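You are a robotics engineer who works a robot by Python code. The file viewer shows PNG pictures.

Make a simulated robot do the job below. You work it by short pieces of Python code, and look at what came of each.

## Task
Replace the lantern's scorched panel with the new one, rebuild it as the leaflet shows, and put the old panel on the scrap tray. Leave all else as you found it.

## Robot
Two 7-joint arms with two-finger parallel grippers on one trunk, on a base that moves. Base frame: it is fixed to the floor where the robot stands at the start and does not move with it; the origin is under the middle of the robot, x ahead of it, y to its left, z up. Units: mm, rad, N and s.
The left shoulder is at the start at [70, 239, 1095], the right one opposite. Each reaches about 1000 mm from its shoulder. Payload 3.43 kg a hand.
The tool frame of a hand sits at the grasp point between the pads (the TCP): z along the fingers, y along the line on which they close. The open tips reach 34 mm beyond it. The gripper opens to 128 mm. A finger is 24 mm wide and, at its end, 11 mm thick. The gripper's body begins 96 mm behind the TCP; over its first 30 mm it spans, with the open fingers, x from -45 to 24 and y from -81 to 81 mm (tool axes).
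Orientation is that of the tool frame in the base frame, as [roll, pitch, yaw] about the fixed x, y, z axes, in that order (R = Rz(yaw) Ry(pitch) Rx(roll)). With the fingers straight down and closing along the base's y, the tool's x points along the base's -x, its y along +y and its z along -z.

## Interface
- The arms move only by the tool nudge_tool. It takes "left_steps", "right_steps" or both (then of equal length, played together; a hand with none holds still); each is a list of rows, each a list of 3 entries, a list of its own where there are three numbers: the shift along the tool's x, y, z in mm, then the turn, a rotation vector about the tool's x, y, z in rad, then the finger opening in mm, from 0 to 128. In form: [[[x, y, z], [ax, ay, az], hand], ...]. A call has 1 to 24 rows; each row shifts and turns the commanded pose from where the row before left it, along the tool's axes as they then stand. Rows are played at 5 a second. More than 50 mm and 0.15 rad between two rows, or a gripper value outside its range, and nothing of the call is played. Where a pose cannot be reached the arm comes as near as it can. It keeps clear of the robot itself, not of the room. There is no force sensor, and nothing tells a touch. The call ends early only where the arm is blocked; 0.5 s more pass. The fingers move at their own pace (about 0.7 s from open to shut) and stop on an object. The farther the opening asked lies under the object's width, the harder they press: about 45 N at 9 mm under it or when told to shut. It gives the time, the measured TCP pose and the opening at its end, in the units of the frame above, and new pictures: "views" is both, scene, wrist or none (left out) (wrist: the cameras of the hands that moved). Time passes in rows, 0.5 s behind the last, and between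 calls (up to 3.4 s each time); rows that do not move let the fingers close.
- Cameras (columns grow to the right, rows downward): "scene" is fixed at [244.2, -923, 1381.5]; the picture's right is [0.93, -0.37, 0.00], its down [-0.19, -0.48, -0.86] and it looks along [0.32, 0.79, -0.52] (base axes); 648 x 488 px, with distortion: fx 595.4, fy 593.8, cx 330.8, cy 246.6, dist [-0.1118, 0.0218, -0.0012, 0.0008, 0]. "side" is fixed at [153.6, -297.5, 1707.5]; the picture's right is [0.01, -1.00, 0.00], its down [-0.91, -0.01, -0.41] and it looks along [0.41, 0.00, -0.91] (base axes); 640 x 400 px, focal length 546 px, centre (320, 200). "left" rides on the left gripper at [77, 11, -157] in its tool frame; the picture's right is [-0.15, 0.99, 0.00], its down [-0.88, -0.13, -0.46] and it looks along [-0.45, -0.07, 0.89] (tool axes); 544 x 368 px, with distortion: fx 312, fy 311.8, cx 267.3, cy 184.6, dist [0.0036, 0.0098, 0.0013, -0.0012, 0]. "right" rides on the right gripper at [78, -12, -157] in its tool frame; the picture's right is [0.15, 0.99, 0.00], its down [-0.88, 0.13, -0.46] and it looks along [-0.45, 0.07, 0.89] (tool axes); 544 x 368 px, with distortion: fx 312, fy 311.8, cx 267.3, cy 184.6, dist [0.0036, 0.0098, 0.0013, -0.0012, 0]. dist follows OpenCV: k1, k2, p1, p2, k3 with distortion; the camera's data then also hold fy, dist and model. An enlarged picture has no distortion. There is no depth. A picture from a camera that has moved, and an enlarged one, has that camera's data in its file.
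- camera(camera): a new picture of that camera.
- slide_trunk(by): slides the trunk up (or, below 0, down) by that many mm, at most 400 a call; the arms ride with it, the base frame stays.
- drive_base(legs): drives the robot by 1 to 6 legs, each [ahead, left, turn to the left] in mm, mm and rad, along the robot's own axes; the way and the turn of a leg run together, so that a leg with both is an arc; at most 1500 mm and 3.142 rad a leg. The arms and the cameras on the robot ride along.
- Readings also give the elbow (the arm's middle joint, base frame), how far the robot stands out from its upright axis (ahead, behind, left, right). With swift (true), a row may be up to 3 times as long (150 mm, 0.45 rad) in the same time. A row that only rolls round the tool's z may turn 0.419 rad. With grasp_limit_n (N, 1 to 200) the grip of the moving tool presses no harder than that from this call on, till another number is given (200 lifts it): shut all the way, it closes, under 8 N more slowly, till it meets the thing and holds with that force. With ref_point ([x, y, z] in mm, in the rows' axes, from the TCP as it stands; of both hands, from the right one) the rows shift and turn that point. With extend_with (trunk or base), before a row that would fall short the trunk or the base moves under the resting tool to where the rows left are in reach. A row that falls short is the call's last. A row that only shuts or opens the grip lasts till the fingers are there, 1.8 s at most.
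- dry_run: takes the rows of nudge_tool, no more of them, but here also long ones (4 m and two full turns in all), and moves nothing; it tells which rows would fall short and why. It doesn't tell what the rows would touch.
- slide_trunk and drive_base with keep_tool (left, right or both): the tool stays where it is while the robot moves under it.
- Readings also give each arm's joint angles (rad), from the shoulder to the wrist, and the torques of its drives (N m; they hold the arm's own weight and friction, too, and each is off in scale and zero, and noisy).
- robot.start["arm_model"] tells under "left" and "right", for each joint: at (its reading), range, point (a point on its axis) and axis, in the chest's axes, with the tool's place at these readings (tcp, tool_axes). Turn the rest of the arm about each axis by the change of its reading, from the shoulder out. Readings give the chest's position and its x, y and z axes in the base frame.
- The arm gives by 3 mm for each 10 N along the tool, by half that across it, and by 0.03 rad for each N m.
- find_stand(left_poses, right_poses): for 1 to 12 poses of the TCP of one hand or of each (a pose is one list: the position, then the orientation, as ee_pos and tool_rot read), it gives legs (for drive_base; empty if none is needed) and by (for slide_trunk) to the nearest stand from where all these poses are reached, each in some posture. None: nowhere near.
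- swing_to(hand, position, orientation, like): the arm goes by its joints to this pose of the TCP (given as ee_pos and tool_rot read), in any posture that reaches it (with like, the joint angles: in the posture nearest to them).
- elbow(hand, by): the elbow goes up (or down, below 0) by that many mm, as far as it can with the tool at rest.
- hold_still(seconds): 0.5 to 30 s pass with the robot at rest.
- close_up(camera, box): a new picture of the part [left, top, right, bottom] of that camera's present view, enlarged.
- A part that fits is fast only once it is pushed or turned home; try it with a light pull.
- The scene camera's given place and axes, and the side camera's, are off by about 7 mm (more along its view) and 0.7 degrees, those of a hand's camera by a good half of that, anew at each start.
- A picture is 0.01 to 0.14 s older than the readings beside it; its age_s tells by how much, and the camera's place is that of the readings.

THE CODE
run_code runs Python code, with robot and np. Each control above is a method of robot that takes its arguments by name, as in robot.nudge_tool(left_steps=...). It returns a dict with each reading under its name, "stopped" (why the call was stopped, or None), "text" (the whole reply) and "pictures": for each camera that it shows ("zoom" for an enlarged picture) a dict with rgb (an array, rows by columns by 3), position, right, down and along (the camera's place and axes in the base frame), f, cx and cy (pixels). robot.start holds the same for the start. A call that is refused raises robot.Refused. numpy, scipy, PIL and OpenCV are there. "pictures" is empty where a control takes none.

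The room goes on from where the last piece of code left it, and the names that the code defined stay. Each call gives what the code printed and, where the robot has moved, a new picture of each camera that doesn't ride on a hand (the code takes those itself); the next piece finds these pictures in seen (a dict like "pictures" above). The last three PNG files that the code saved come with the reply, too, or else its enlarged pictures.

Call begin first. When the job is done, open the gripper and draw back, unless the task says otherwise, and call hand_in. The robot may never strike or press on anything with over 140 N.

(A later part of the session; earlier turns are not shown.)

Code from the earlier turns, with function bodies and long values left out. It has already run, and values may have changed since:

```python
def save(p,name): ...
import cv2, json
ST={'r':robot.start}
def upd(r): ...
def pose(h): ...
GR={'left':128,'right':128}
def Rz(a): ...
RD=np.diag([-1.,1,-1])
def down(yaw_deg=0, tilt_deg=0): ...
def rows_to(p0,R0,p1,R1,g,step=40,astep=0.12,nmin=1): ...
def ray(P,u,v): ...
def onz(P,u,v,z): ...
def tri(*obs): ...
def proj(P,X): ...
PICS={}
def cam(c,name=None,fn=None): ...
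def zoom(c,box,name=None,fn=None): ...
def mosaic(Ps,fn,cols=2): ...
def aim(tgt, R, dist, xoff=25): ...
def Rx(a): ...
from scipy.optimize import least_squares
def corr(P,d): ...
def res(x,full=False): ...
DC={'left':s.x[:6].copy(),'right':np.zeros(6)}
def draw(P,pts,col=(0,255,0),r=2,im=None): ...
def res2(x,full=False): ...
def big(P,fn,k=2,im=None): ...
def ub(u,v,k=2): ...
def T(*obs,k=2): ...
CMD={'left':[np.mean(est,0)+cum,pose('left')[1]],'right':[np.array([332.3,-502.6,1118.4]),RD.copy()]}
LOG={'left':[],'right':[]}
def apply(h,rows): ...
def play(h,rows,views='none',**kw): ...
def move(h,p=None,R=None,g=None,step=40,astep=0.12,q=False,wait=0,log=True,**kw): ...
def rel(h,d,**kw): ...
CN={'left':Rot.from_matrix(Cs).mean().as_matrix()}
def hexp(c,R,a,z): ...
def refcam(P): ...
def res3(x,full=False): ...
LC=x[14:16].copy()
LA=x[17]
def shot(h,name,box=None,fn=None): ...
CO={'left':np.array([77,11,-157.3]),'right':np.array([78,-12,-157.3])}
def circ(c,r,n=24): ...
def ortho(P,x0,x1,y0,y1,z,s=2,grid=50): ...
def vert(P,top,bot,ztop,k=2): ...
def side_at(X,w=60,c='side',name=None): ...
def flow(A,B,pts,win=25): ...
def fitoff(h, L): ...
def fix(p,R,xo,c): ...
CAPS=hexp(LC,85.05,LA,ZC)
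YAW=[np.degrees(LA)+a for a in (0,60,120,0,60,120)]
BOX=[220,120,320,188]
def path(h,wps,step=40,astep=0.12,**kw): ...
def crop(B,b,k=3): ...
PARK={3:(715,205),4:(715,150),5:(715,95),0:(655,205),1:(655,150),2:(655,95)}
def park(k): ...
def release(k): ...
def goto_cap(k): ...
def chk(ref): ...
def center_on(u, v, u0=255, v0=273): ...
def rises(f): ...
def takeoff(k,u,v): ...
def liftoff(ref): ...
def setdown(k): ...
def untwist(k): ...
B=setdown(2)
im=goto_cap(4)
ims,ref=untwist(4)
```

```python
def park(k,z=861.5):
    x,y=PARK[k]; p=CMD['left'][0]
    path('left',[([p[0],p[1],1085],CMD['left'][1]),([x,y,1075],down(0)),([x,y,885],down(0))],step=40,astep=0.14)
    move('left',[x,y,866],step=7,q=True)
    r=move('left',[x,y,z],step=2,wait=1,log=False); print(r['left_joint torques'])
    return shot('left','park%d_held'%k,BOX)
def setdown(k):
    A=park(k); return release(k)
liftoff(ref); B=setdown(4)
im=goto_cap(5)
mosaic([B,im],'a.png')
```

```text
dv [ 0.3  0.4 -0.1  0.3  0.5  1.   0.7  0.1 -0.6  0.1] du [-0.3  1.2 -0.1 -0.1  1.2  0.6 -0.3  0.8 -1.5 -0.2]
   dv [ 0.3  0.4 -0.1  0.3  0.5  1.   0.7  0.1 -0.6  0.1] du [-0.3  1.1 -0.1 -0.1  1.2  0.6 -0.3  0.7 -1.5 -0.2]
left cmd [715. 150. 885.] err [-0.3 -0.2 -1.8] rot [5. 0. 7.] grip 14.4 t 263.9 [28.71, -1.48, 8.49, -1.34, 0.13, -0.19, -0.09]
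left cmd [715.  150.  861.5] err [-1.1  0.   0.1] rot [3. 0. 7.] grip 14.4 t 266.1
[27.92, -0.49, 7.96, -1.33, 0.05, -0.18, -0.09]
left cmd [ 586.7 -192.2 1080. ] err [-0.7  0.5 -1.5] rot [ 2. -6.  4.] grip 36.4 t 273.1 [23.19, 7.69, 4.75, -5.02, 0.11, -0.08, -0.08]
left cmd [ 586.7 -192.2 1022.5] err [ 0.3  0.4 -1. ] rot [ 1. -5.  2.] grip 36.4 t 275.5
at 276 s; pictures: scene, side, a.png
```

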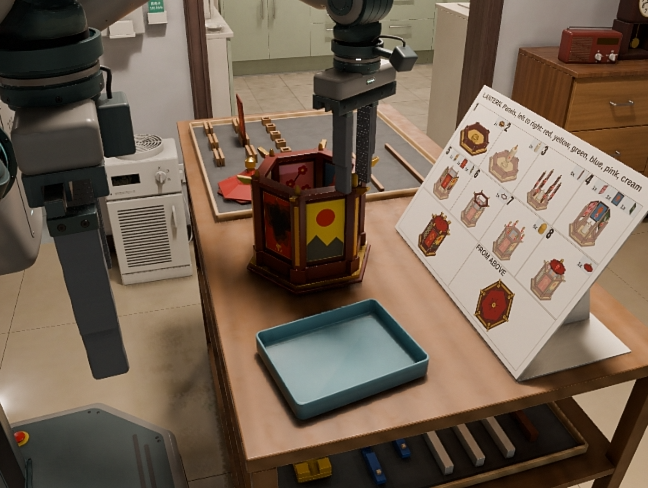

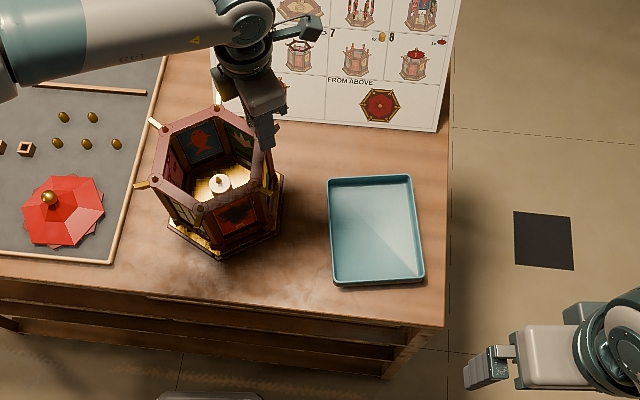

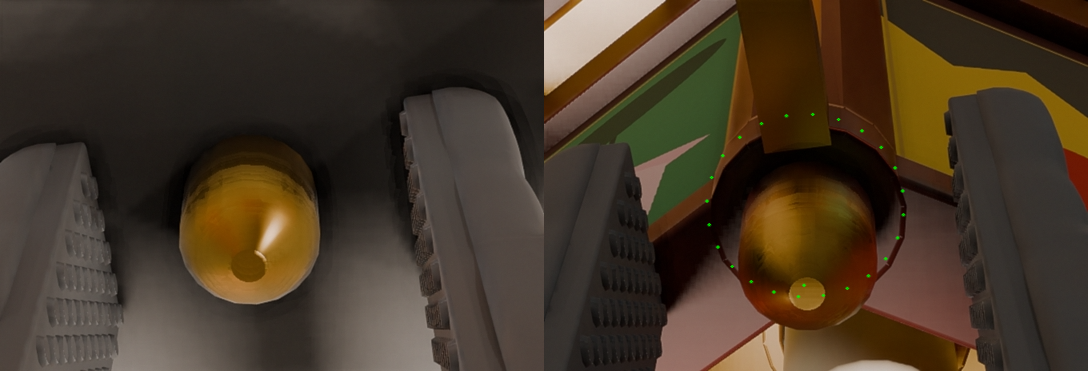

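```python
TR=[(365,230),(290,455),(288,385),(235,335),(125,138),(365,332),(290,165),(355,40),(305,112),(420,355)]
rel('left',[0,0,1.4],q=True); center_on(262,288,255,275)
ims,ref=untwist(5)
mosaic(ims,'a.png')
zoom('scene',[290,130,398,211],fn='b.png')
```

```text
left cmd [ 585.3 -191.1 1023.9] err [ 0.8  0.5 -3.2] rot [ 4. -6.  1.] grip 15.0 t 278.3
left cmd [ 585.3 -191.1 1026.4] err [ 1.3  1.  -1.3] rot [-1. -5.  6.] grip 13.9 t 281.4 [24.3, 6.17, 5.78, -4.31, 0.25, -0.22, -0.01]
   dv [ 0.1  0.  -0.1  0.4  1.  -0.3 -1.3  0.6  0.  -0.1] du [ 0.3 -0.   0.2 -0.3 -0.2 -0.2 -0.4 -0.2 -0.4  0.2]
left cmd [ 585.3 -191.1 1028.6] err [ 0.9 -0.6 -0.7] rot [-2.  3.  5.] grip 13.9 t 284.5 [25.11, 6.31, 5.5, -4.32, 0.25, -0.1, -0.04]
   dv [ 0.1  0.  -0.1  0.4  1.2 -0.3 -1.3 20.7  0.  -0.1] du [ 0.3 -0.   0.2 -0.3 -0.1 -0.2 -0.4  9.8 -0.4  0.2]
left cmd [ 585.3 -191.1 1031.4] err [ 1.4 -1.1 -1.1] rot [6. 1. 4.] grip 13.9 t 286.8 [24.97, 6.37, 5.68, -4.33, 0.27, -0.13, 0.0]
   dv [ 0.1  0.1 -0.1  0.4  1.  -0.4 -1.4 18.1  0.1 -0. ] du [ 0.3 -0.1  0.2 -0.3 -0.2 -0.2 -0.4  8.2 -0.4  0.2]
at 287 s; pictures: scene, side, a.png, b.png
```

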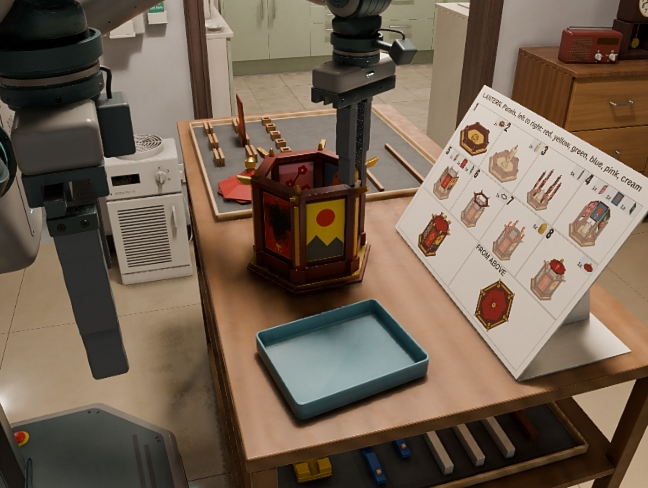

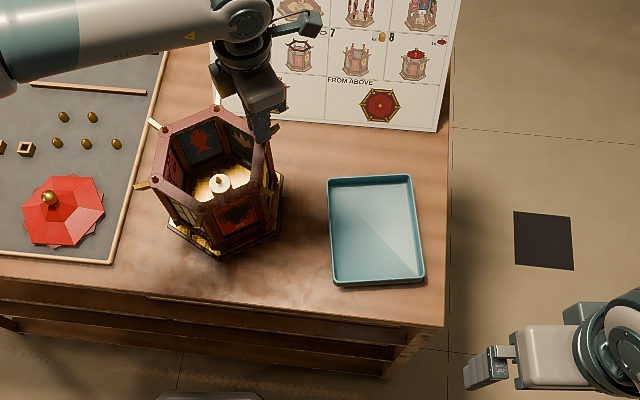

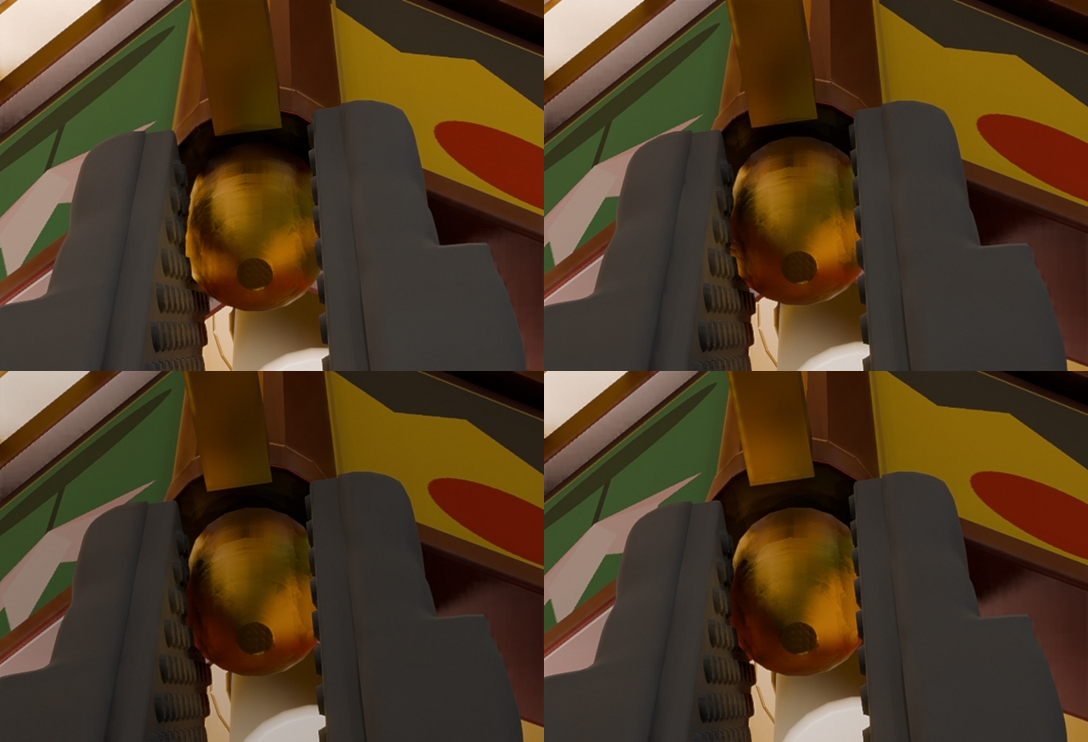

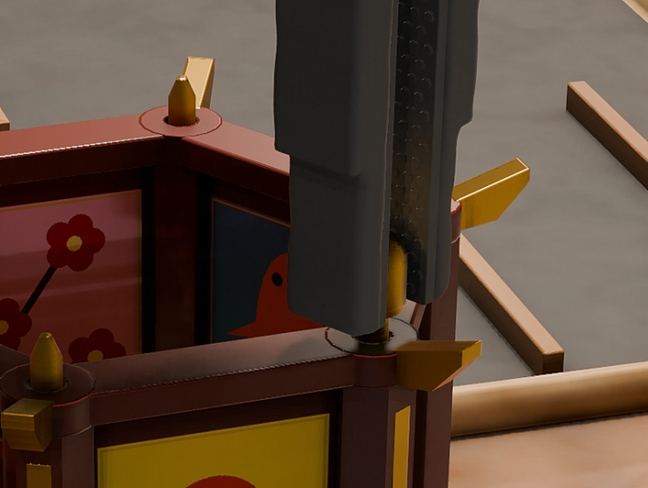

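```python
liftoff(ref); B=setdown(5)
move('left',[700,100,1060],g=128)
move('left',[560,430,1070],down(0),wait=2)
big(shot('left','N0',[150,0,390,162]),'a.png')
move('left',[560,400,1060],down(85),wait=2)
big(shot('left','N1',[170,20,410,182]),'b.png')
move('left',[470,400,1030],down(0,25),wait=2)
big(shot('left','N2',[150,20,390,182]),'c.png')
xo,c,rr=fitoff('left',LOG['left'][28:]); print(xo[:3],xo[3:]*1000, rr.std(0))
```

```text
dv [ 0.1  0.1 -0.1  0.4  0.8 -0.3 -1.4 17.8  0.  -0. ] du [ 0.3 -0.   0.1 -0.3 -0.2 -0.2 -0.4  7.9 -0.4  0.2]
   dv [ 0.   0.1 -0.1  0.4  1.  -0.3 -2.5 27.7  0.  -0.1] du [ 0.3 -0.1  0.2 -0.3 -0.2 -0.2 -1.  14.6 -0.4  0.2]
left cmd [715.  95. 885.] err [-0.8 -0.4 -1.5] rot [ 1. -2.  5.] grip 13.9 t 293.8 [29.17, -0.95, 8.37, -0.88, 0.14, -0.21, -0.1]
left cmd [715.   95.  861.5] err [-0.7  0.7 -1.5] rot [ 1. -2.  5.] grip 13.9 t 295.9
[28.31, 0.16, 8.16, -0.68, 0.07, -0.21, -0.1]
left cmd [ 700.  100. 1060.] err [ 0.1  0.3 -2.5] rot [2. 0. 3.] grip 128.2 t 299.5
left cmd [ 560.  430. 1070.] err [-2.6  2.5 -2.8] rot [1. 0. 3.] grip 128.2 t 302.1
left cmd [ 560.  400. 1060.] err [-3.8  1.4 -2.4] rot [0. 1. 4.] grip 128.2 t 305.1
left cmd [ 470.  400. 1030.] err [-2.2 -0.9 -1.3] rot [ 4. -2.  1.] grip 128.2 t 308.3
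[-0.201 -0.003 -1.36 ] [ 1.201 -1.216  1.493] [0.89  0.914 1.191 0.921 0.864 0.709]
at 308 s; pictures: scene, side, a.png, b.png, c.png
```

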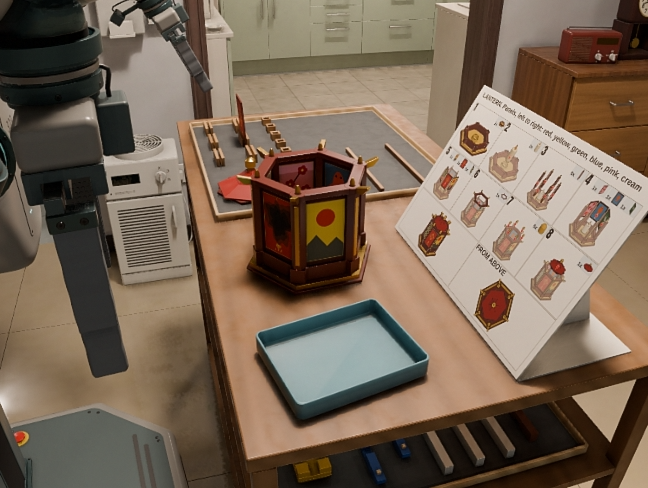

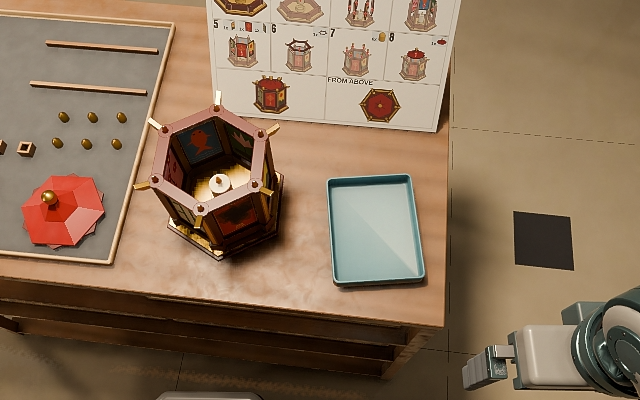

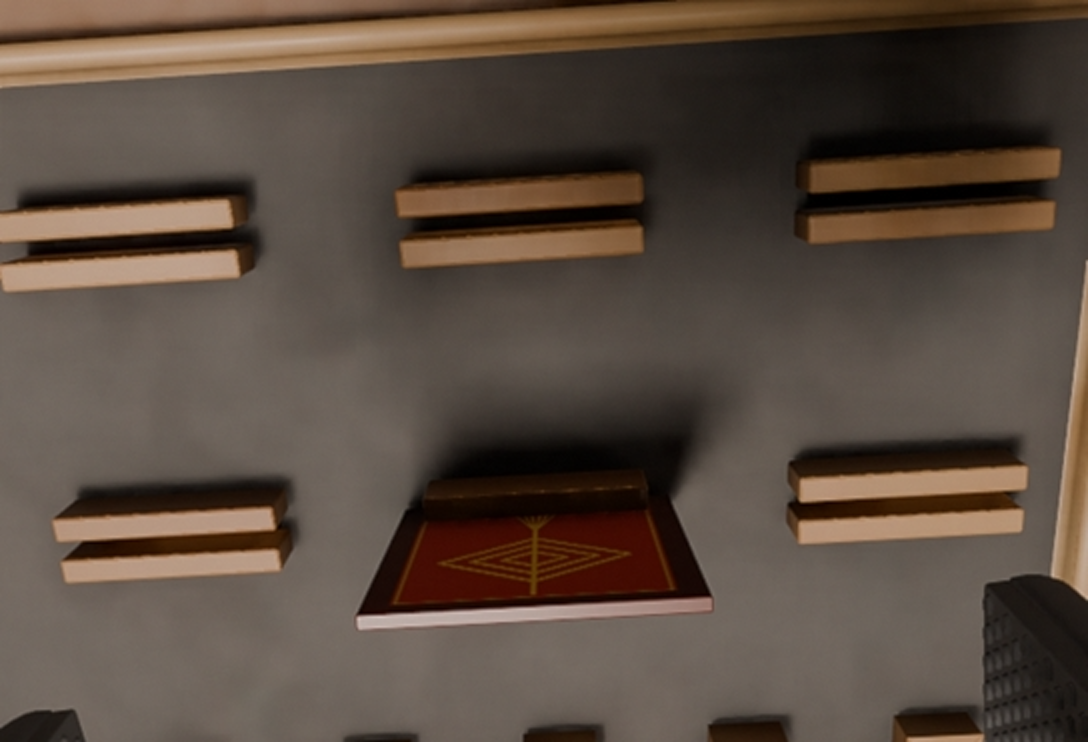

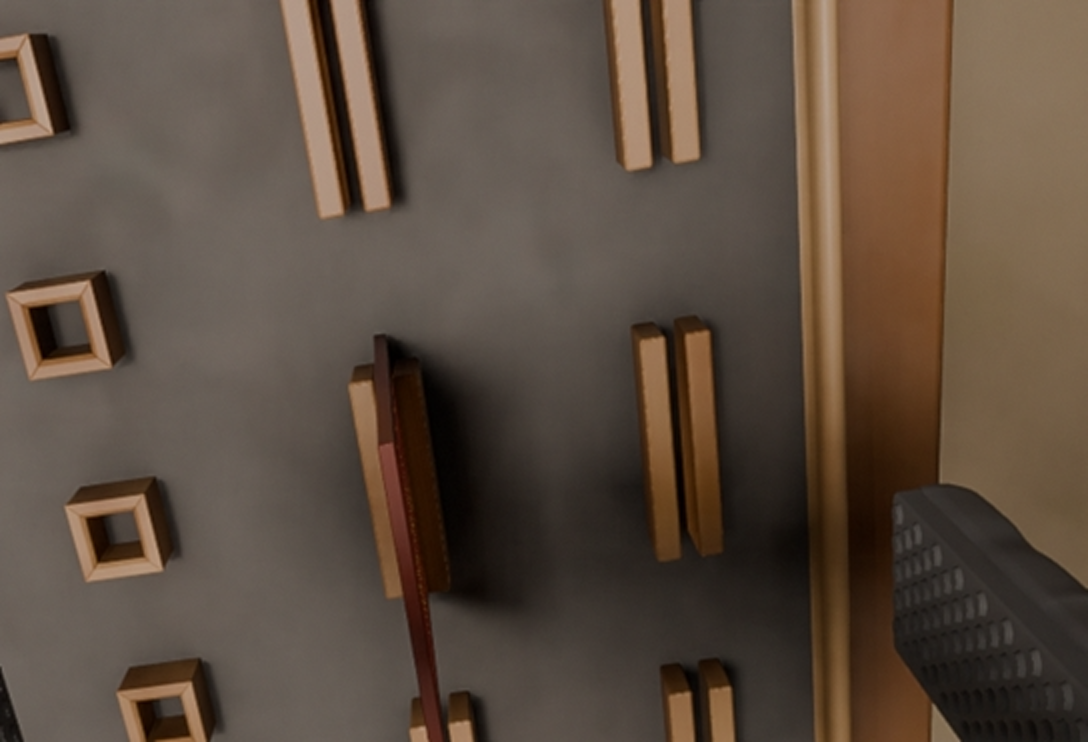

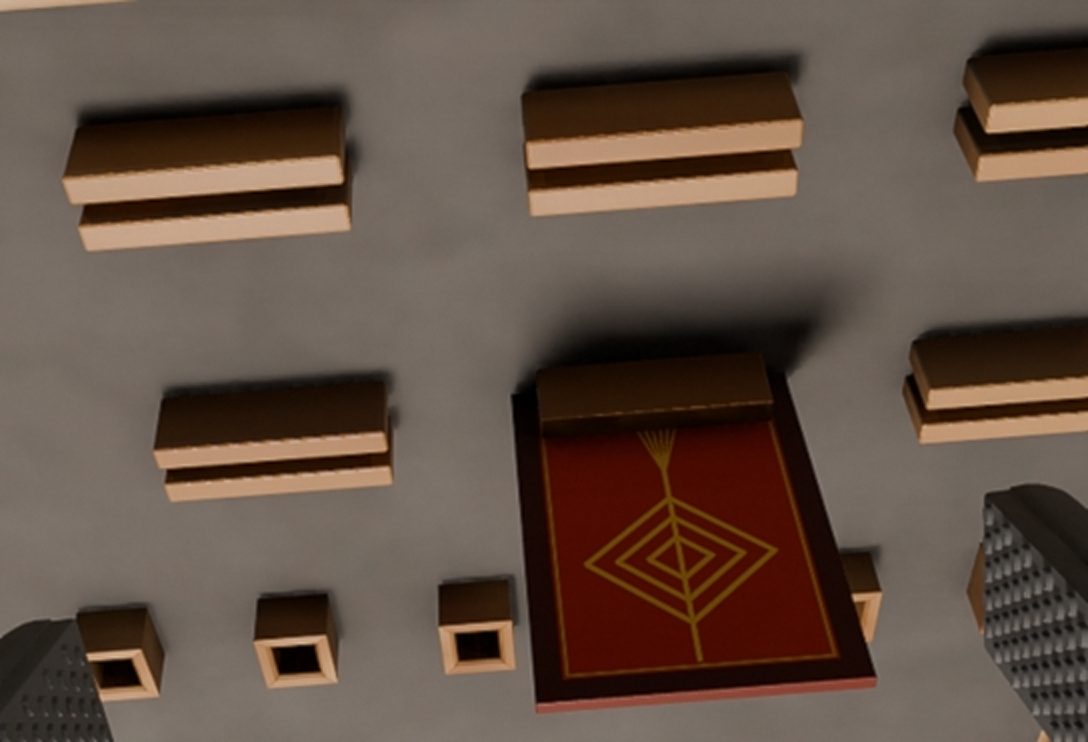

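```python
CMD['left']=fix(*CMD['left'],xo,c); NLOG=len(LOG['left'])
print('top near -y',T(('N0',357,616),('N2',537,704),('N1',393,444)))
print('top far  -y',T(('N0',358,630),('N2',537,713),('N1',380,446)))
print('top near +y',T(('N0',711,597),('N2',875,678)))
print('top far  +y',T(('N0',713,611),('N2',877,687)))
print('bot near -y',T(('N0',407,511),('N2',512,395),('N1',386,335)))
print('bot near +y',T(('N0',666,495),('N2',785,373)))
# slot next to it (towards -y): the inner top edges
print('slot near wall inner -y',T(('N0',56,542),('N2',161,468)),'+y',T(('N0',277,530),('N2',388,451),('N1',366,211)))
print('slot far wall inner -y',T(('N0',62,561),('N2',166,483)),'+y',T(('N0',280,549),('N2',390,467),('N1',345,214)))
print('slot far wall outer +y',T(('N0',281,572),('N2',392,484),('N1',320,217)))
move('left',[480,330,1150],down(0),wait=1)
print(robot.dry_run(right_steps=rows_to(*CMD['right'],np.array([548,-125,1160.]),RD,128,step=1000))['text'][:600])
```

```text
top near -y (array([567.287, 392.861, 942.302]), [0.5, 0.0, 0.4])
top far  -y (array([569.962, 392.537, 942.696]), [0.7, 0.1, 0.6])
top near +y (array([574.167, 466.122, 941.911]), [0.1, 0.1])
top far  +y (array([577.095, 466.464, 942.159]), [0.2, 0.2])
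bot near -y (array([573.827, 392.566, 828.654]), [0.8, 0.1, 0.7])
bot near +y (array([580.509, 465.733, 827.949]), [0.3, 0.3])
slot near wall inner -y (array([564.748, 300.11 , 848.536]), [0.2, 0.2]) +y (array([569.381, 359.465, 849.159]), [0.7, 0.1, 0.7])
slot far wall inner -y (array([570.182, 299.746, 848.07 ]), [0.0, 0.0]) +y (array([574.543, 358.985, 849.319]), [0.8, 0.2, 0.7])
slot far wall outer +y (array([580.701, 358.104, 849.149]), [0.7, 0.1, 0.7])
left cmd [ 480.  330. 1150.] err [-1.7  1.2 -1.6] rot [-3.  3. -1.] grip 128.2 t 309.9
right hand would fall short: row 1 (row 1: joint 2 at its end (1 is at the shoulder); short by 38.0 mm and 0.0 rad; another posture of the arm reaches the last pose; with extend_with the robot looks for a place from which the rows are in reach)
at 310 s; pictures: scene, side
```

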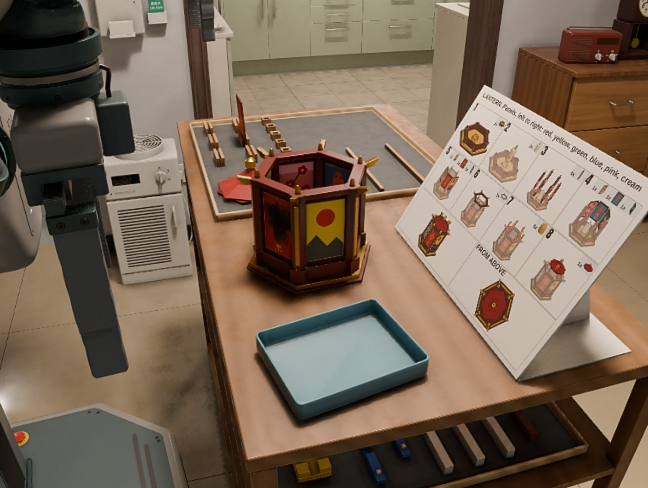

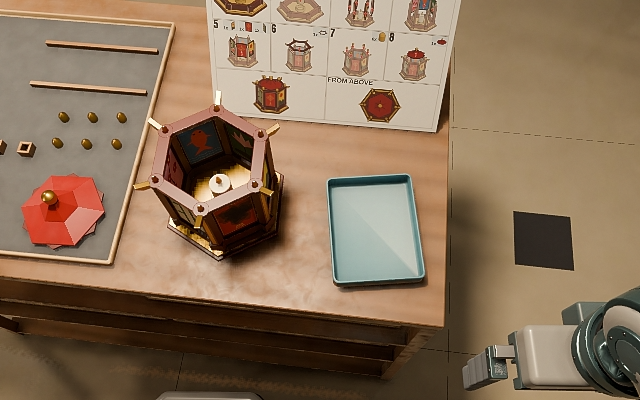

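```python
def dry(h,wps):
    p,R=CMD[h];rows=[]
    for p1,R1 in wps:
        p1=np.array(p1,float); rows+=rows_to(p,R,p1,R1,GR[h],2000,1.5); p,R=p1,R1
    return robot.dry_run(**{h+'_steps':rows})['text'][:500]
print(ST['r']['text'])
print(dry('right',[([480,-500,1150],RD),([548,-300,1160],RD),([548,-125,1160],RD)]))
print(dry('right',[([480,-500,1150],RD),([548,-300,1160],RD),([545,-190,1020],RD)]))
print(dry('right',[([400,-500,1150],RD),([500,-350,1100],RD),([545,-190,1100],RD),([545,-190,1010],RD)]))
```

```text
clock: 309.9
left_ee_pos: [478.3, 331.2, 1148.4]
left_tool_rot: [-3.139, -0.003, 3.141]
left_gripper_width: 128.2
left_joint angles: [2.314, 0.974, -1.742, 1.883, -1.026, 1.862, -2.185]
left_joint torques: [16.04, -9.64, 7.69, -2.07, 0.11, -0.23, -0.09]
left_elbow: [270.1, 575.0, 1272.6]
right_ee_pos: [223.7, -518.9, 1119.6]
right_tool_rot: [3.14, -0.002, 3.141]
right_gripper_width: 127.8
right_joint angles: [0.991, 2.054, -0.367, 2.208, -0.925, 1.913, -2.71]
right_joint torques: [-1.9, 10.84, 5.85, -4.89, -0.11, -0.13, 0.09]
right_elbow: [-69.2, -625.3, 1225.5]
left joints allow a turn about the tool's z of: [0.873, -5.411]
trunk travel left (down, up): [-575.0, 365.0]
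robot x, y, heading: [3.2, -1.9, 0.002]
stands out: [533.0, 299.0, 653.0, 708.0]
chest position: [1.4, -0.3, 1096.4]
chest axes: [[1.0, 0.0, -0.0016], [0.0, 1.0, 0.0002], [0.0016, -0.0002, 1.0]]
right hand would fall short: row 3 (row 3: joint 2 at its end (1 is at the shoulder); short by 43.0 mm and 0.0 rad; another posture of the arm reaches the last pose; with extend_with the robot looks for a place from which the rows are in reach)
every row is in reach
every row is in reach
at 310 s; pictures: scene, side
```

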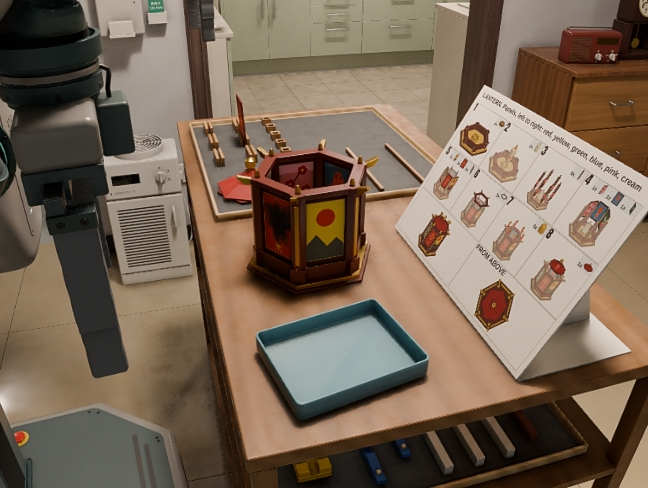

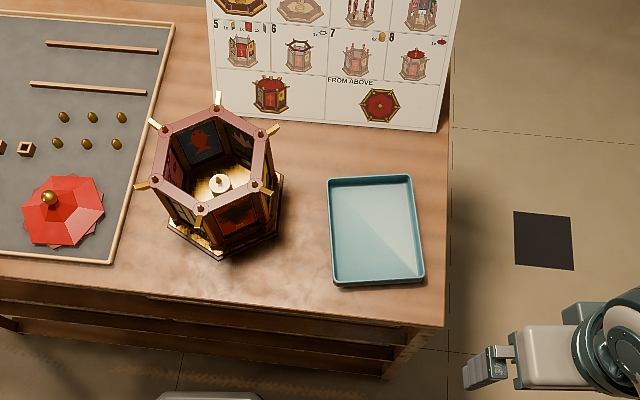

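```python
Pr=robot.start['pictures']['right']
Cn=np.array([[0.1485,0.989,0.0],[-0.88,0.13,-0.456],[-0.45,0.068,0.89]]).T
U,_,Vt=np.linalg.svd(Cn); CN['right']=np.diag([1,-1,1])@CN['left']@np.diag([-1,1,1]); print(CN['right'].T)
move('right',[400,-500,1150],RD,wait=1)
move('right',[500,-350,1130],RD,wait=1)
move('right',[530,-190,1120],RD,wait=2)
big(shot('right','RA',[190,10,490,213]),'a.png')
move('right',[470,-170,1090],down(0,10),wait=2)
big(shot('right','RB',[180,20,480,223]),'b.png')
ims=[];FR=[]
for g,box in [(128,[115,105,215,173]),(128,[325,125,425,193]),(40,[200,110,335,201]),(10,[215,120,315,188])]:
    r=move('right',g=g,q=True,wait=4)
    P=shot('right','f',box); FR.append(PICS['f_raw'])
    Cc=CN['right'];Q=dict(P,position=CO['right'],right=Cc[:,0],down=Cc[:,1],along=Cc[:,2])
    pts=[[sx*11.7,sy*(P['g']/2+1.07),33.8] for sx in(-1,1) for sy in (-1,1)]
    ims.append(cv2.resize(draw(Q,pts),None,fx=1.5,fy=1.5,interpolation=cv2.INTER_CUBIC))
mosaic(ims,'c.png')
```

```text
[[ 0.147  0.989  0.001]
 [-0.881  0.131 -0.455]
 [-0.45   0.066  0.891]]
right cmd [ 400. -500. 1150.] err [-2.4  0.9  1.2] rot [ 2.  4. -1.] grip 127.8 t 311.5
right cmd [ 500. -350. 1130.] err [-2.6 -0.4  0.6] rot [ 2.  2. -1.] grip 127.8 t 314.0
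right cmd [ 530. -190. 1120.] err [-2.   1.2  1.3] rot [-1.  2. -1.] grip 127.8 t 316.4
right cmd [ 470. -170. 1090.] err [-1.3 -1.   2.7] rot [-3.  2. -2.] grip 127.8 t 317.4
at 323 s; pictures: scene, side, a.png, b.png, c.png
```

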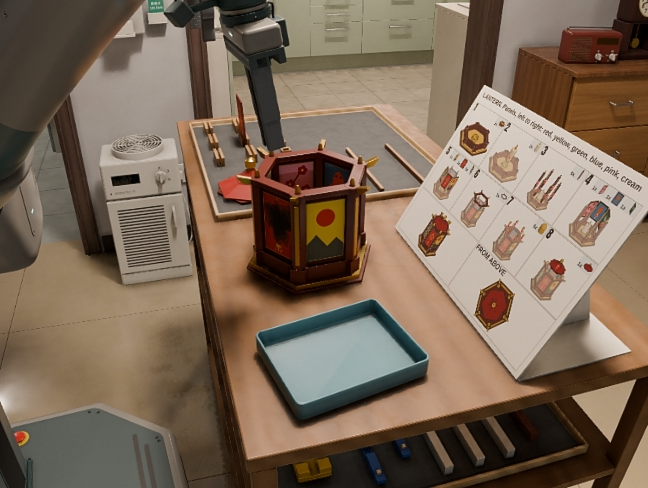

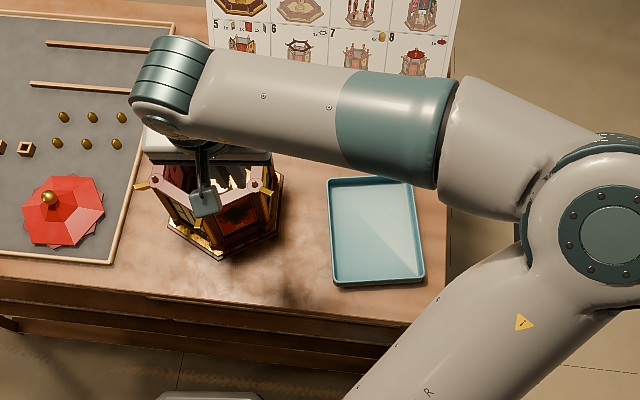

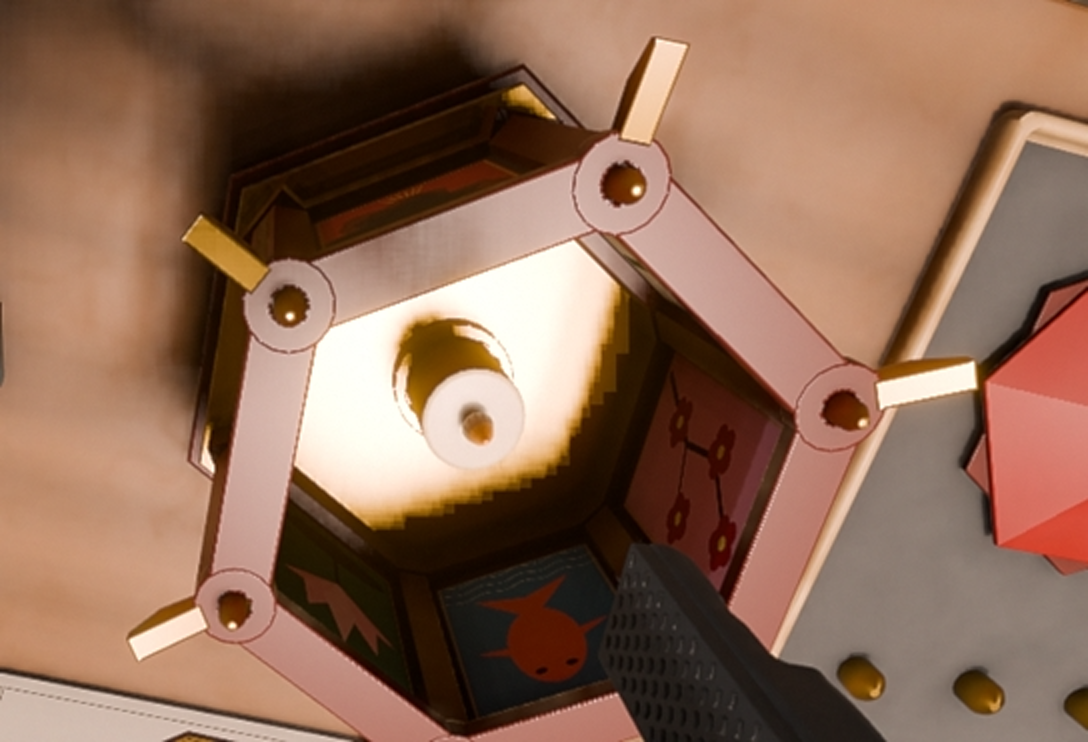

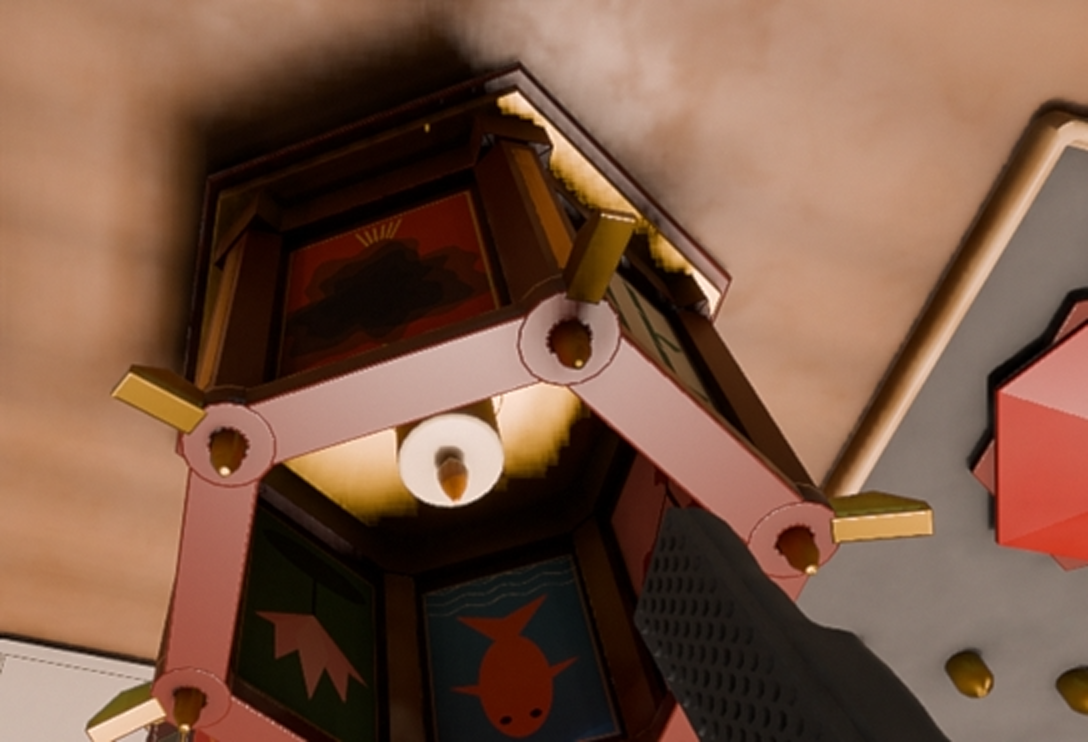

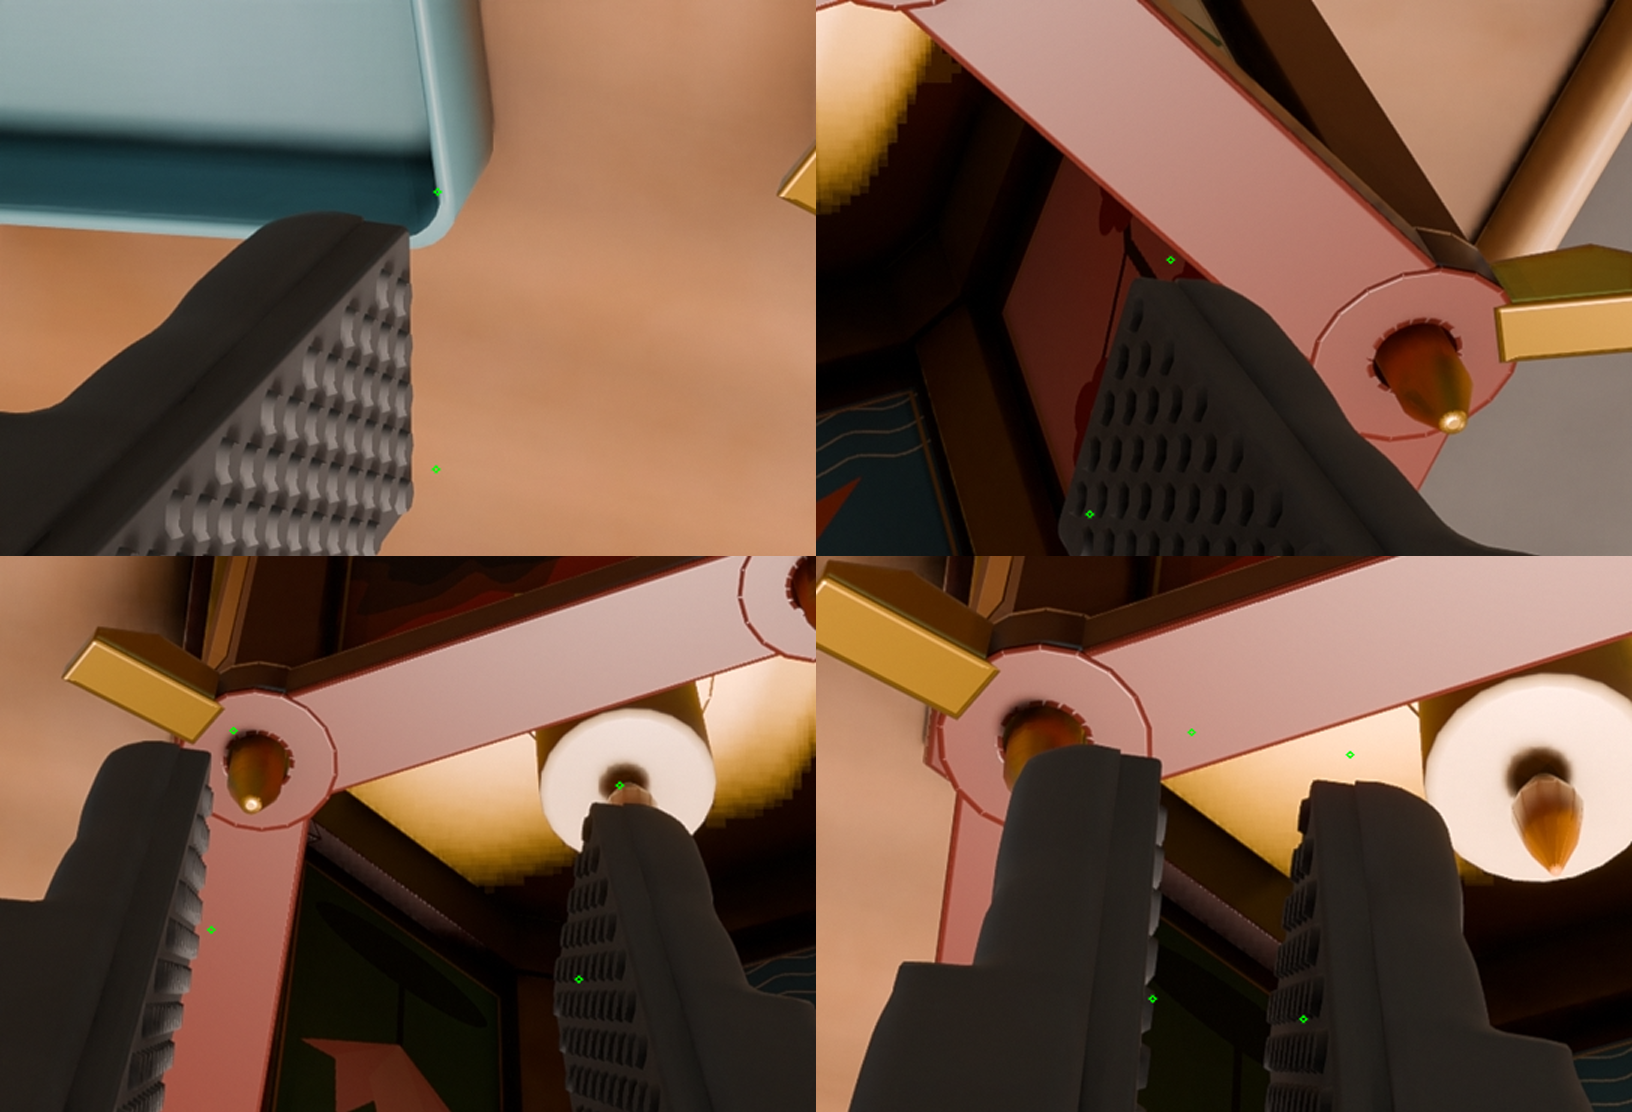

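```python
xr,c,rr=fitoff('right',LOG['right']); print(xr[:3],xr[3:]*1000, rr.std(0))
CMD['right']=fix(*CMD['right'],xr,c); NLOGR=len(LOG['right'])
def repose(P,h,xo=None):
    cp=fix(P['cp'],P['cR'],xo,c)[0] if xo is not None else P['cp']
    C=np.stack([P['right'],P['down'],P['along']],1); U,_,Vt=np.linalg.svd(C);C=U@Vt
    off=C@CN[h].T@CO[h]; return dict(P,position=0.2*(np.array(P['position'])-off)+0.35*P['tp']+0.45*cp+off)
V=[repose(PICS[n+'_raw'],'right',xr) for n in ('RA','RB')]
fr=[(0,1,-1,408,227),(0,-1,-1,413,502),(1,1,1,316,278),(1,-1,1,242,526),(2,1,-1,210,196),(2,1,1,591,247),(3,1,-1,346,203),(3,1,1,495,225)]
pins=[{3:(637,189),2:(863,423),4:(290,316),5:(232,625)},{3:(578,364),2:(811,570),4:(225,471),5:(184,733)}]
boss=[{3:(621,184),2:(840,407),4:(290,305),5:(236,605)},{3:(569,338),4:(228,445),2:(793,540)}]
def res4(x,full=False):
    d=x[:6];zp,zb=x[6:8];E=x[8:].reshape(-1,6);r=[]
    for j in range(2):
        Q=corr(corr(V[j],E[j]),d)
        for o,z in ((pins[j],zp),(boss[j],zb)):
            e=(proj(Q,hexp(LC,85.05,LA,z)[list(o)])-np.array([ub(*v) for v in o.values()])).ravel(); r+=list(e/1.0)
            if full: print(e.round(1))
    Cc=CN['right']
    for i,a_,b_,u,v in fr:
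        P=FR[i];Q=dict(P,position=CO['right'],right=Cc[:,0],down=Cc[:,1],along=Cc[:,2])
        e3=(proj(corr(Q,d),[a_*11.67,b_*(P['g']/2+1.07),33.8])[0]-(np.array([u+.5,v+.5])/1.5-.5)); r+=list(e3/1.5)
        if full: print(e3.round(1),end='')
    return np.r_[r,d[:3]/4,d[3:]/.007,(zb-986.3)/1,(E[:,:3]/0.7).ravel(),(E[:,3:]/0.0015).ravel()]
s4=least_squares(res4,np.r_[np.zeros(6),1000,986,np.zeros(12)],x_scale='jac');res4(s4.x,True);print('\n',s4.x[:3],s4.x[3:6]*1000,s4.x[6:8],s4.x[8:])
DC['right']=s4.x[:6].copy()
BAR=(CAPS[4,:2]+CAPS[5,:2])/2; YB=np.degrees(LA)
move('right',[*BAR,1075],down(YB),g=40,wait=2)
move('right',[*BAR,1030],step=12,wait=2)
P=shot('right','RG0',[150,40,390,202])
big(P,'a.png',im=draw(P,np.r_[hexp(LC,85.05,LA,s4.x[6]),circ([*CAPS[4,:2],986.3],12),circ([*CAPS[5,:2],986.3],12)],r=1))
zoom('scene',[270,140,378,221],fn='b.png')
```

```text
[-1.549 -0.27   1.065] [-0.016  2.953 -1.481] [0.643 0.829 0.831 0.52  0.546 0.217]
[ 0.4  0.   0.  -0.2  0.  -0.2  0.5  0.5]
[ 0.4 -0.2 -0.5  0.5 -0.3 -0.1 -0.6 -0.1]
[ 0.3 -0.  -0.5  0.2 -0.6  1.1  0.6 -1.4]
[-0.   0.2  0.3 -0.  -0.2 -0.1]
[0.8 0.8][-0.7 -0.5][ 0.1 -1.1][-0.7  1.5][-0.6  0.1][ 1.4 -0.5][-2.9  0.2][ 2.8 -0.8]
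 [ 3.05  -1.191 -1.642] [ 3.216 -3.057 10.113] [1000.132  986.419] [ 0.139  0.256 -0.157 -0.    -0.     0.    -0.07   0.184  0.534  0.    -0.     0.   ]
right cmd [ 544.2 -190.3 1075. ] err [-0.6  0.8  1.1] rot [-2. -3.  1.] grip 39.5 t 324.3
right cmd [ 544.2 -190.3 1030. ] err [-1.4  1.4  0.2] rot [-2. -3.  1.] grip 39.5 t 325.6
at 326 s; pictures: scene, side, a.png, b.png
```

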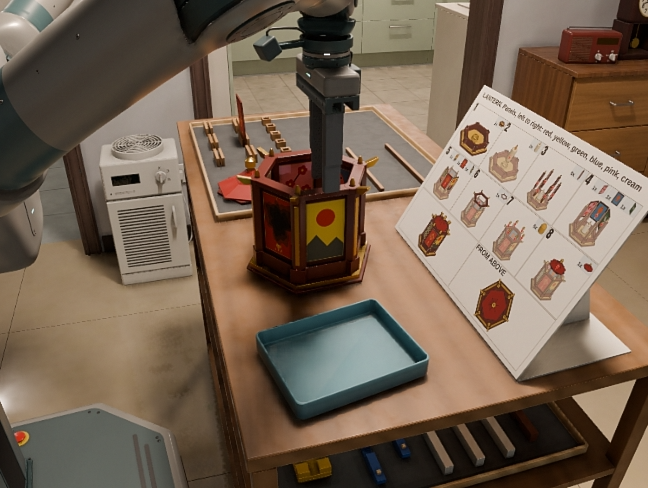

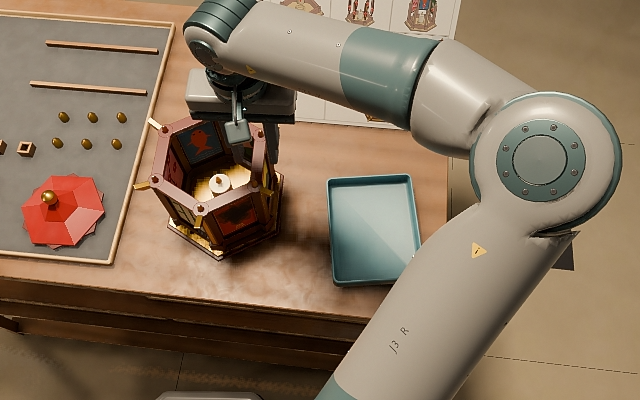

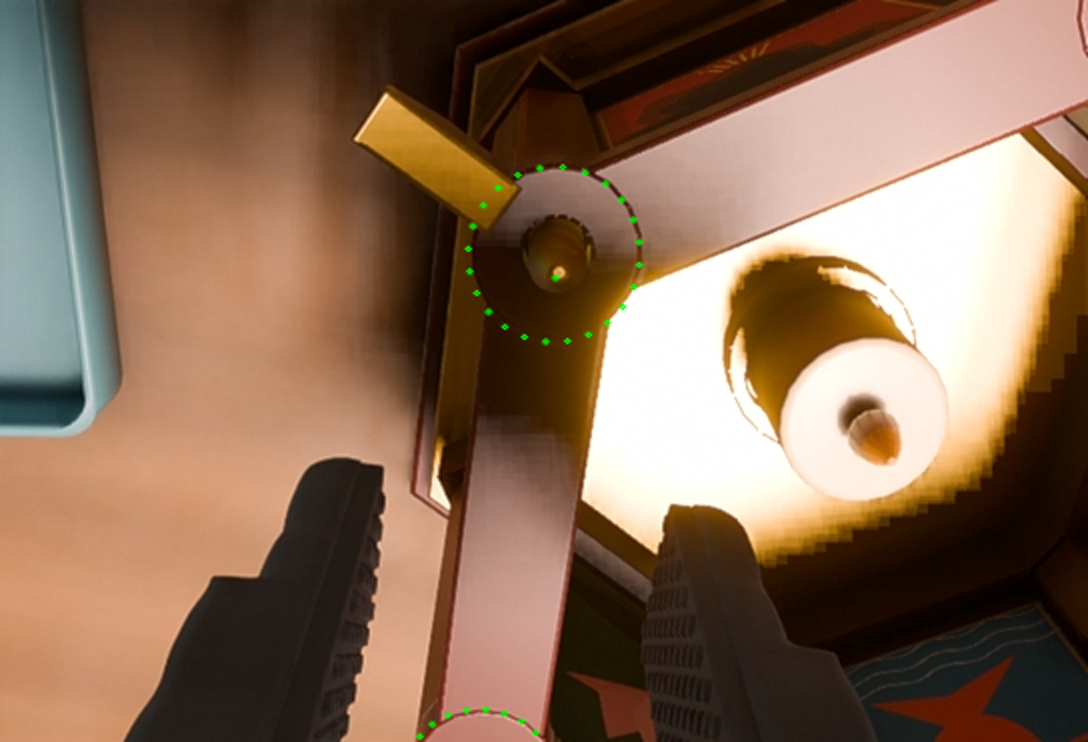

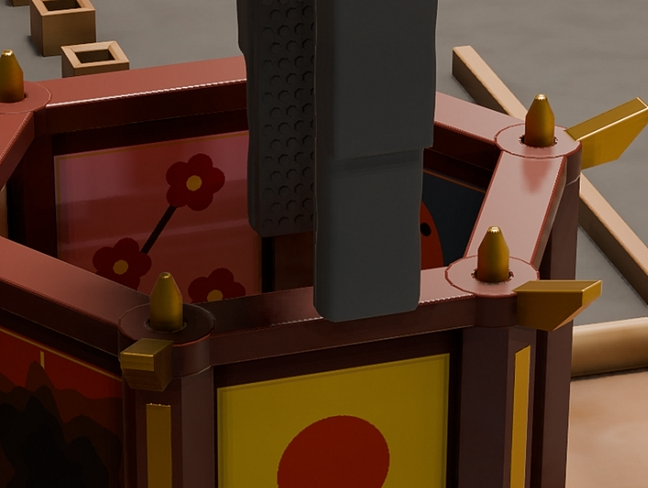

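```python
def tool(P,X): return (np.array(X)-P['p'])@P['R']
P=PICS['RG0']
for uv in [(466,500),(443,708),(582,495),(549,730)]: print(tool(P,onz(P,*ub(*uv),986.4)))
move('right',[*BAR,1007.5],step=6,wait=2)
P=shot('right','RG1',[190,70,350,178])
big(P,'a.png')
zoom('scene',[270,140,378,221],fn='b.png')
```

```text
[ 4.539 -8.476 43.663]
[-31.658  -8.014  43.733]
[ 7.736  8.783 43.625]
[-33.369   9.665  43.704]
right cmd [ 544.2 -190.3 1007.5] err [ 0.1 -0.9  1. ] rot [-2. -3.  1.] grip 39.5 t 327.3
at 327 s; pictures: scene, side, a.png, b.png
```

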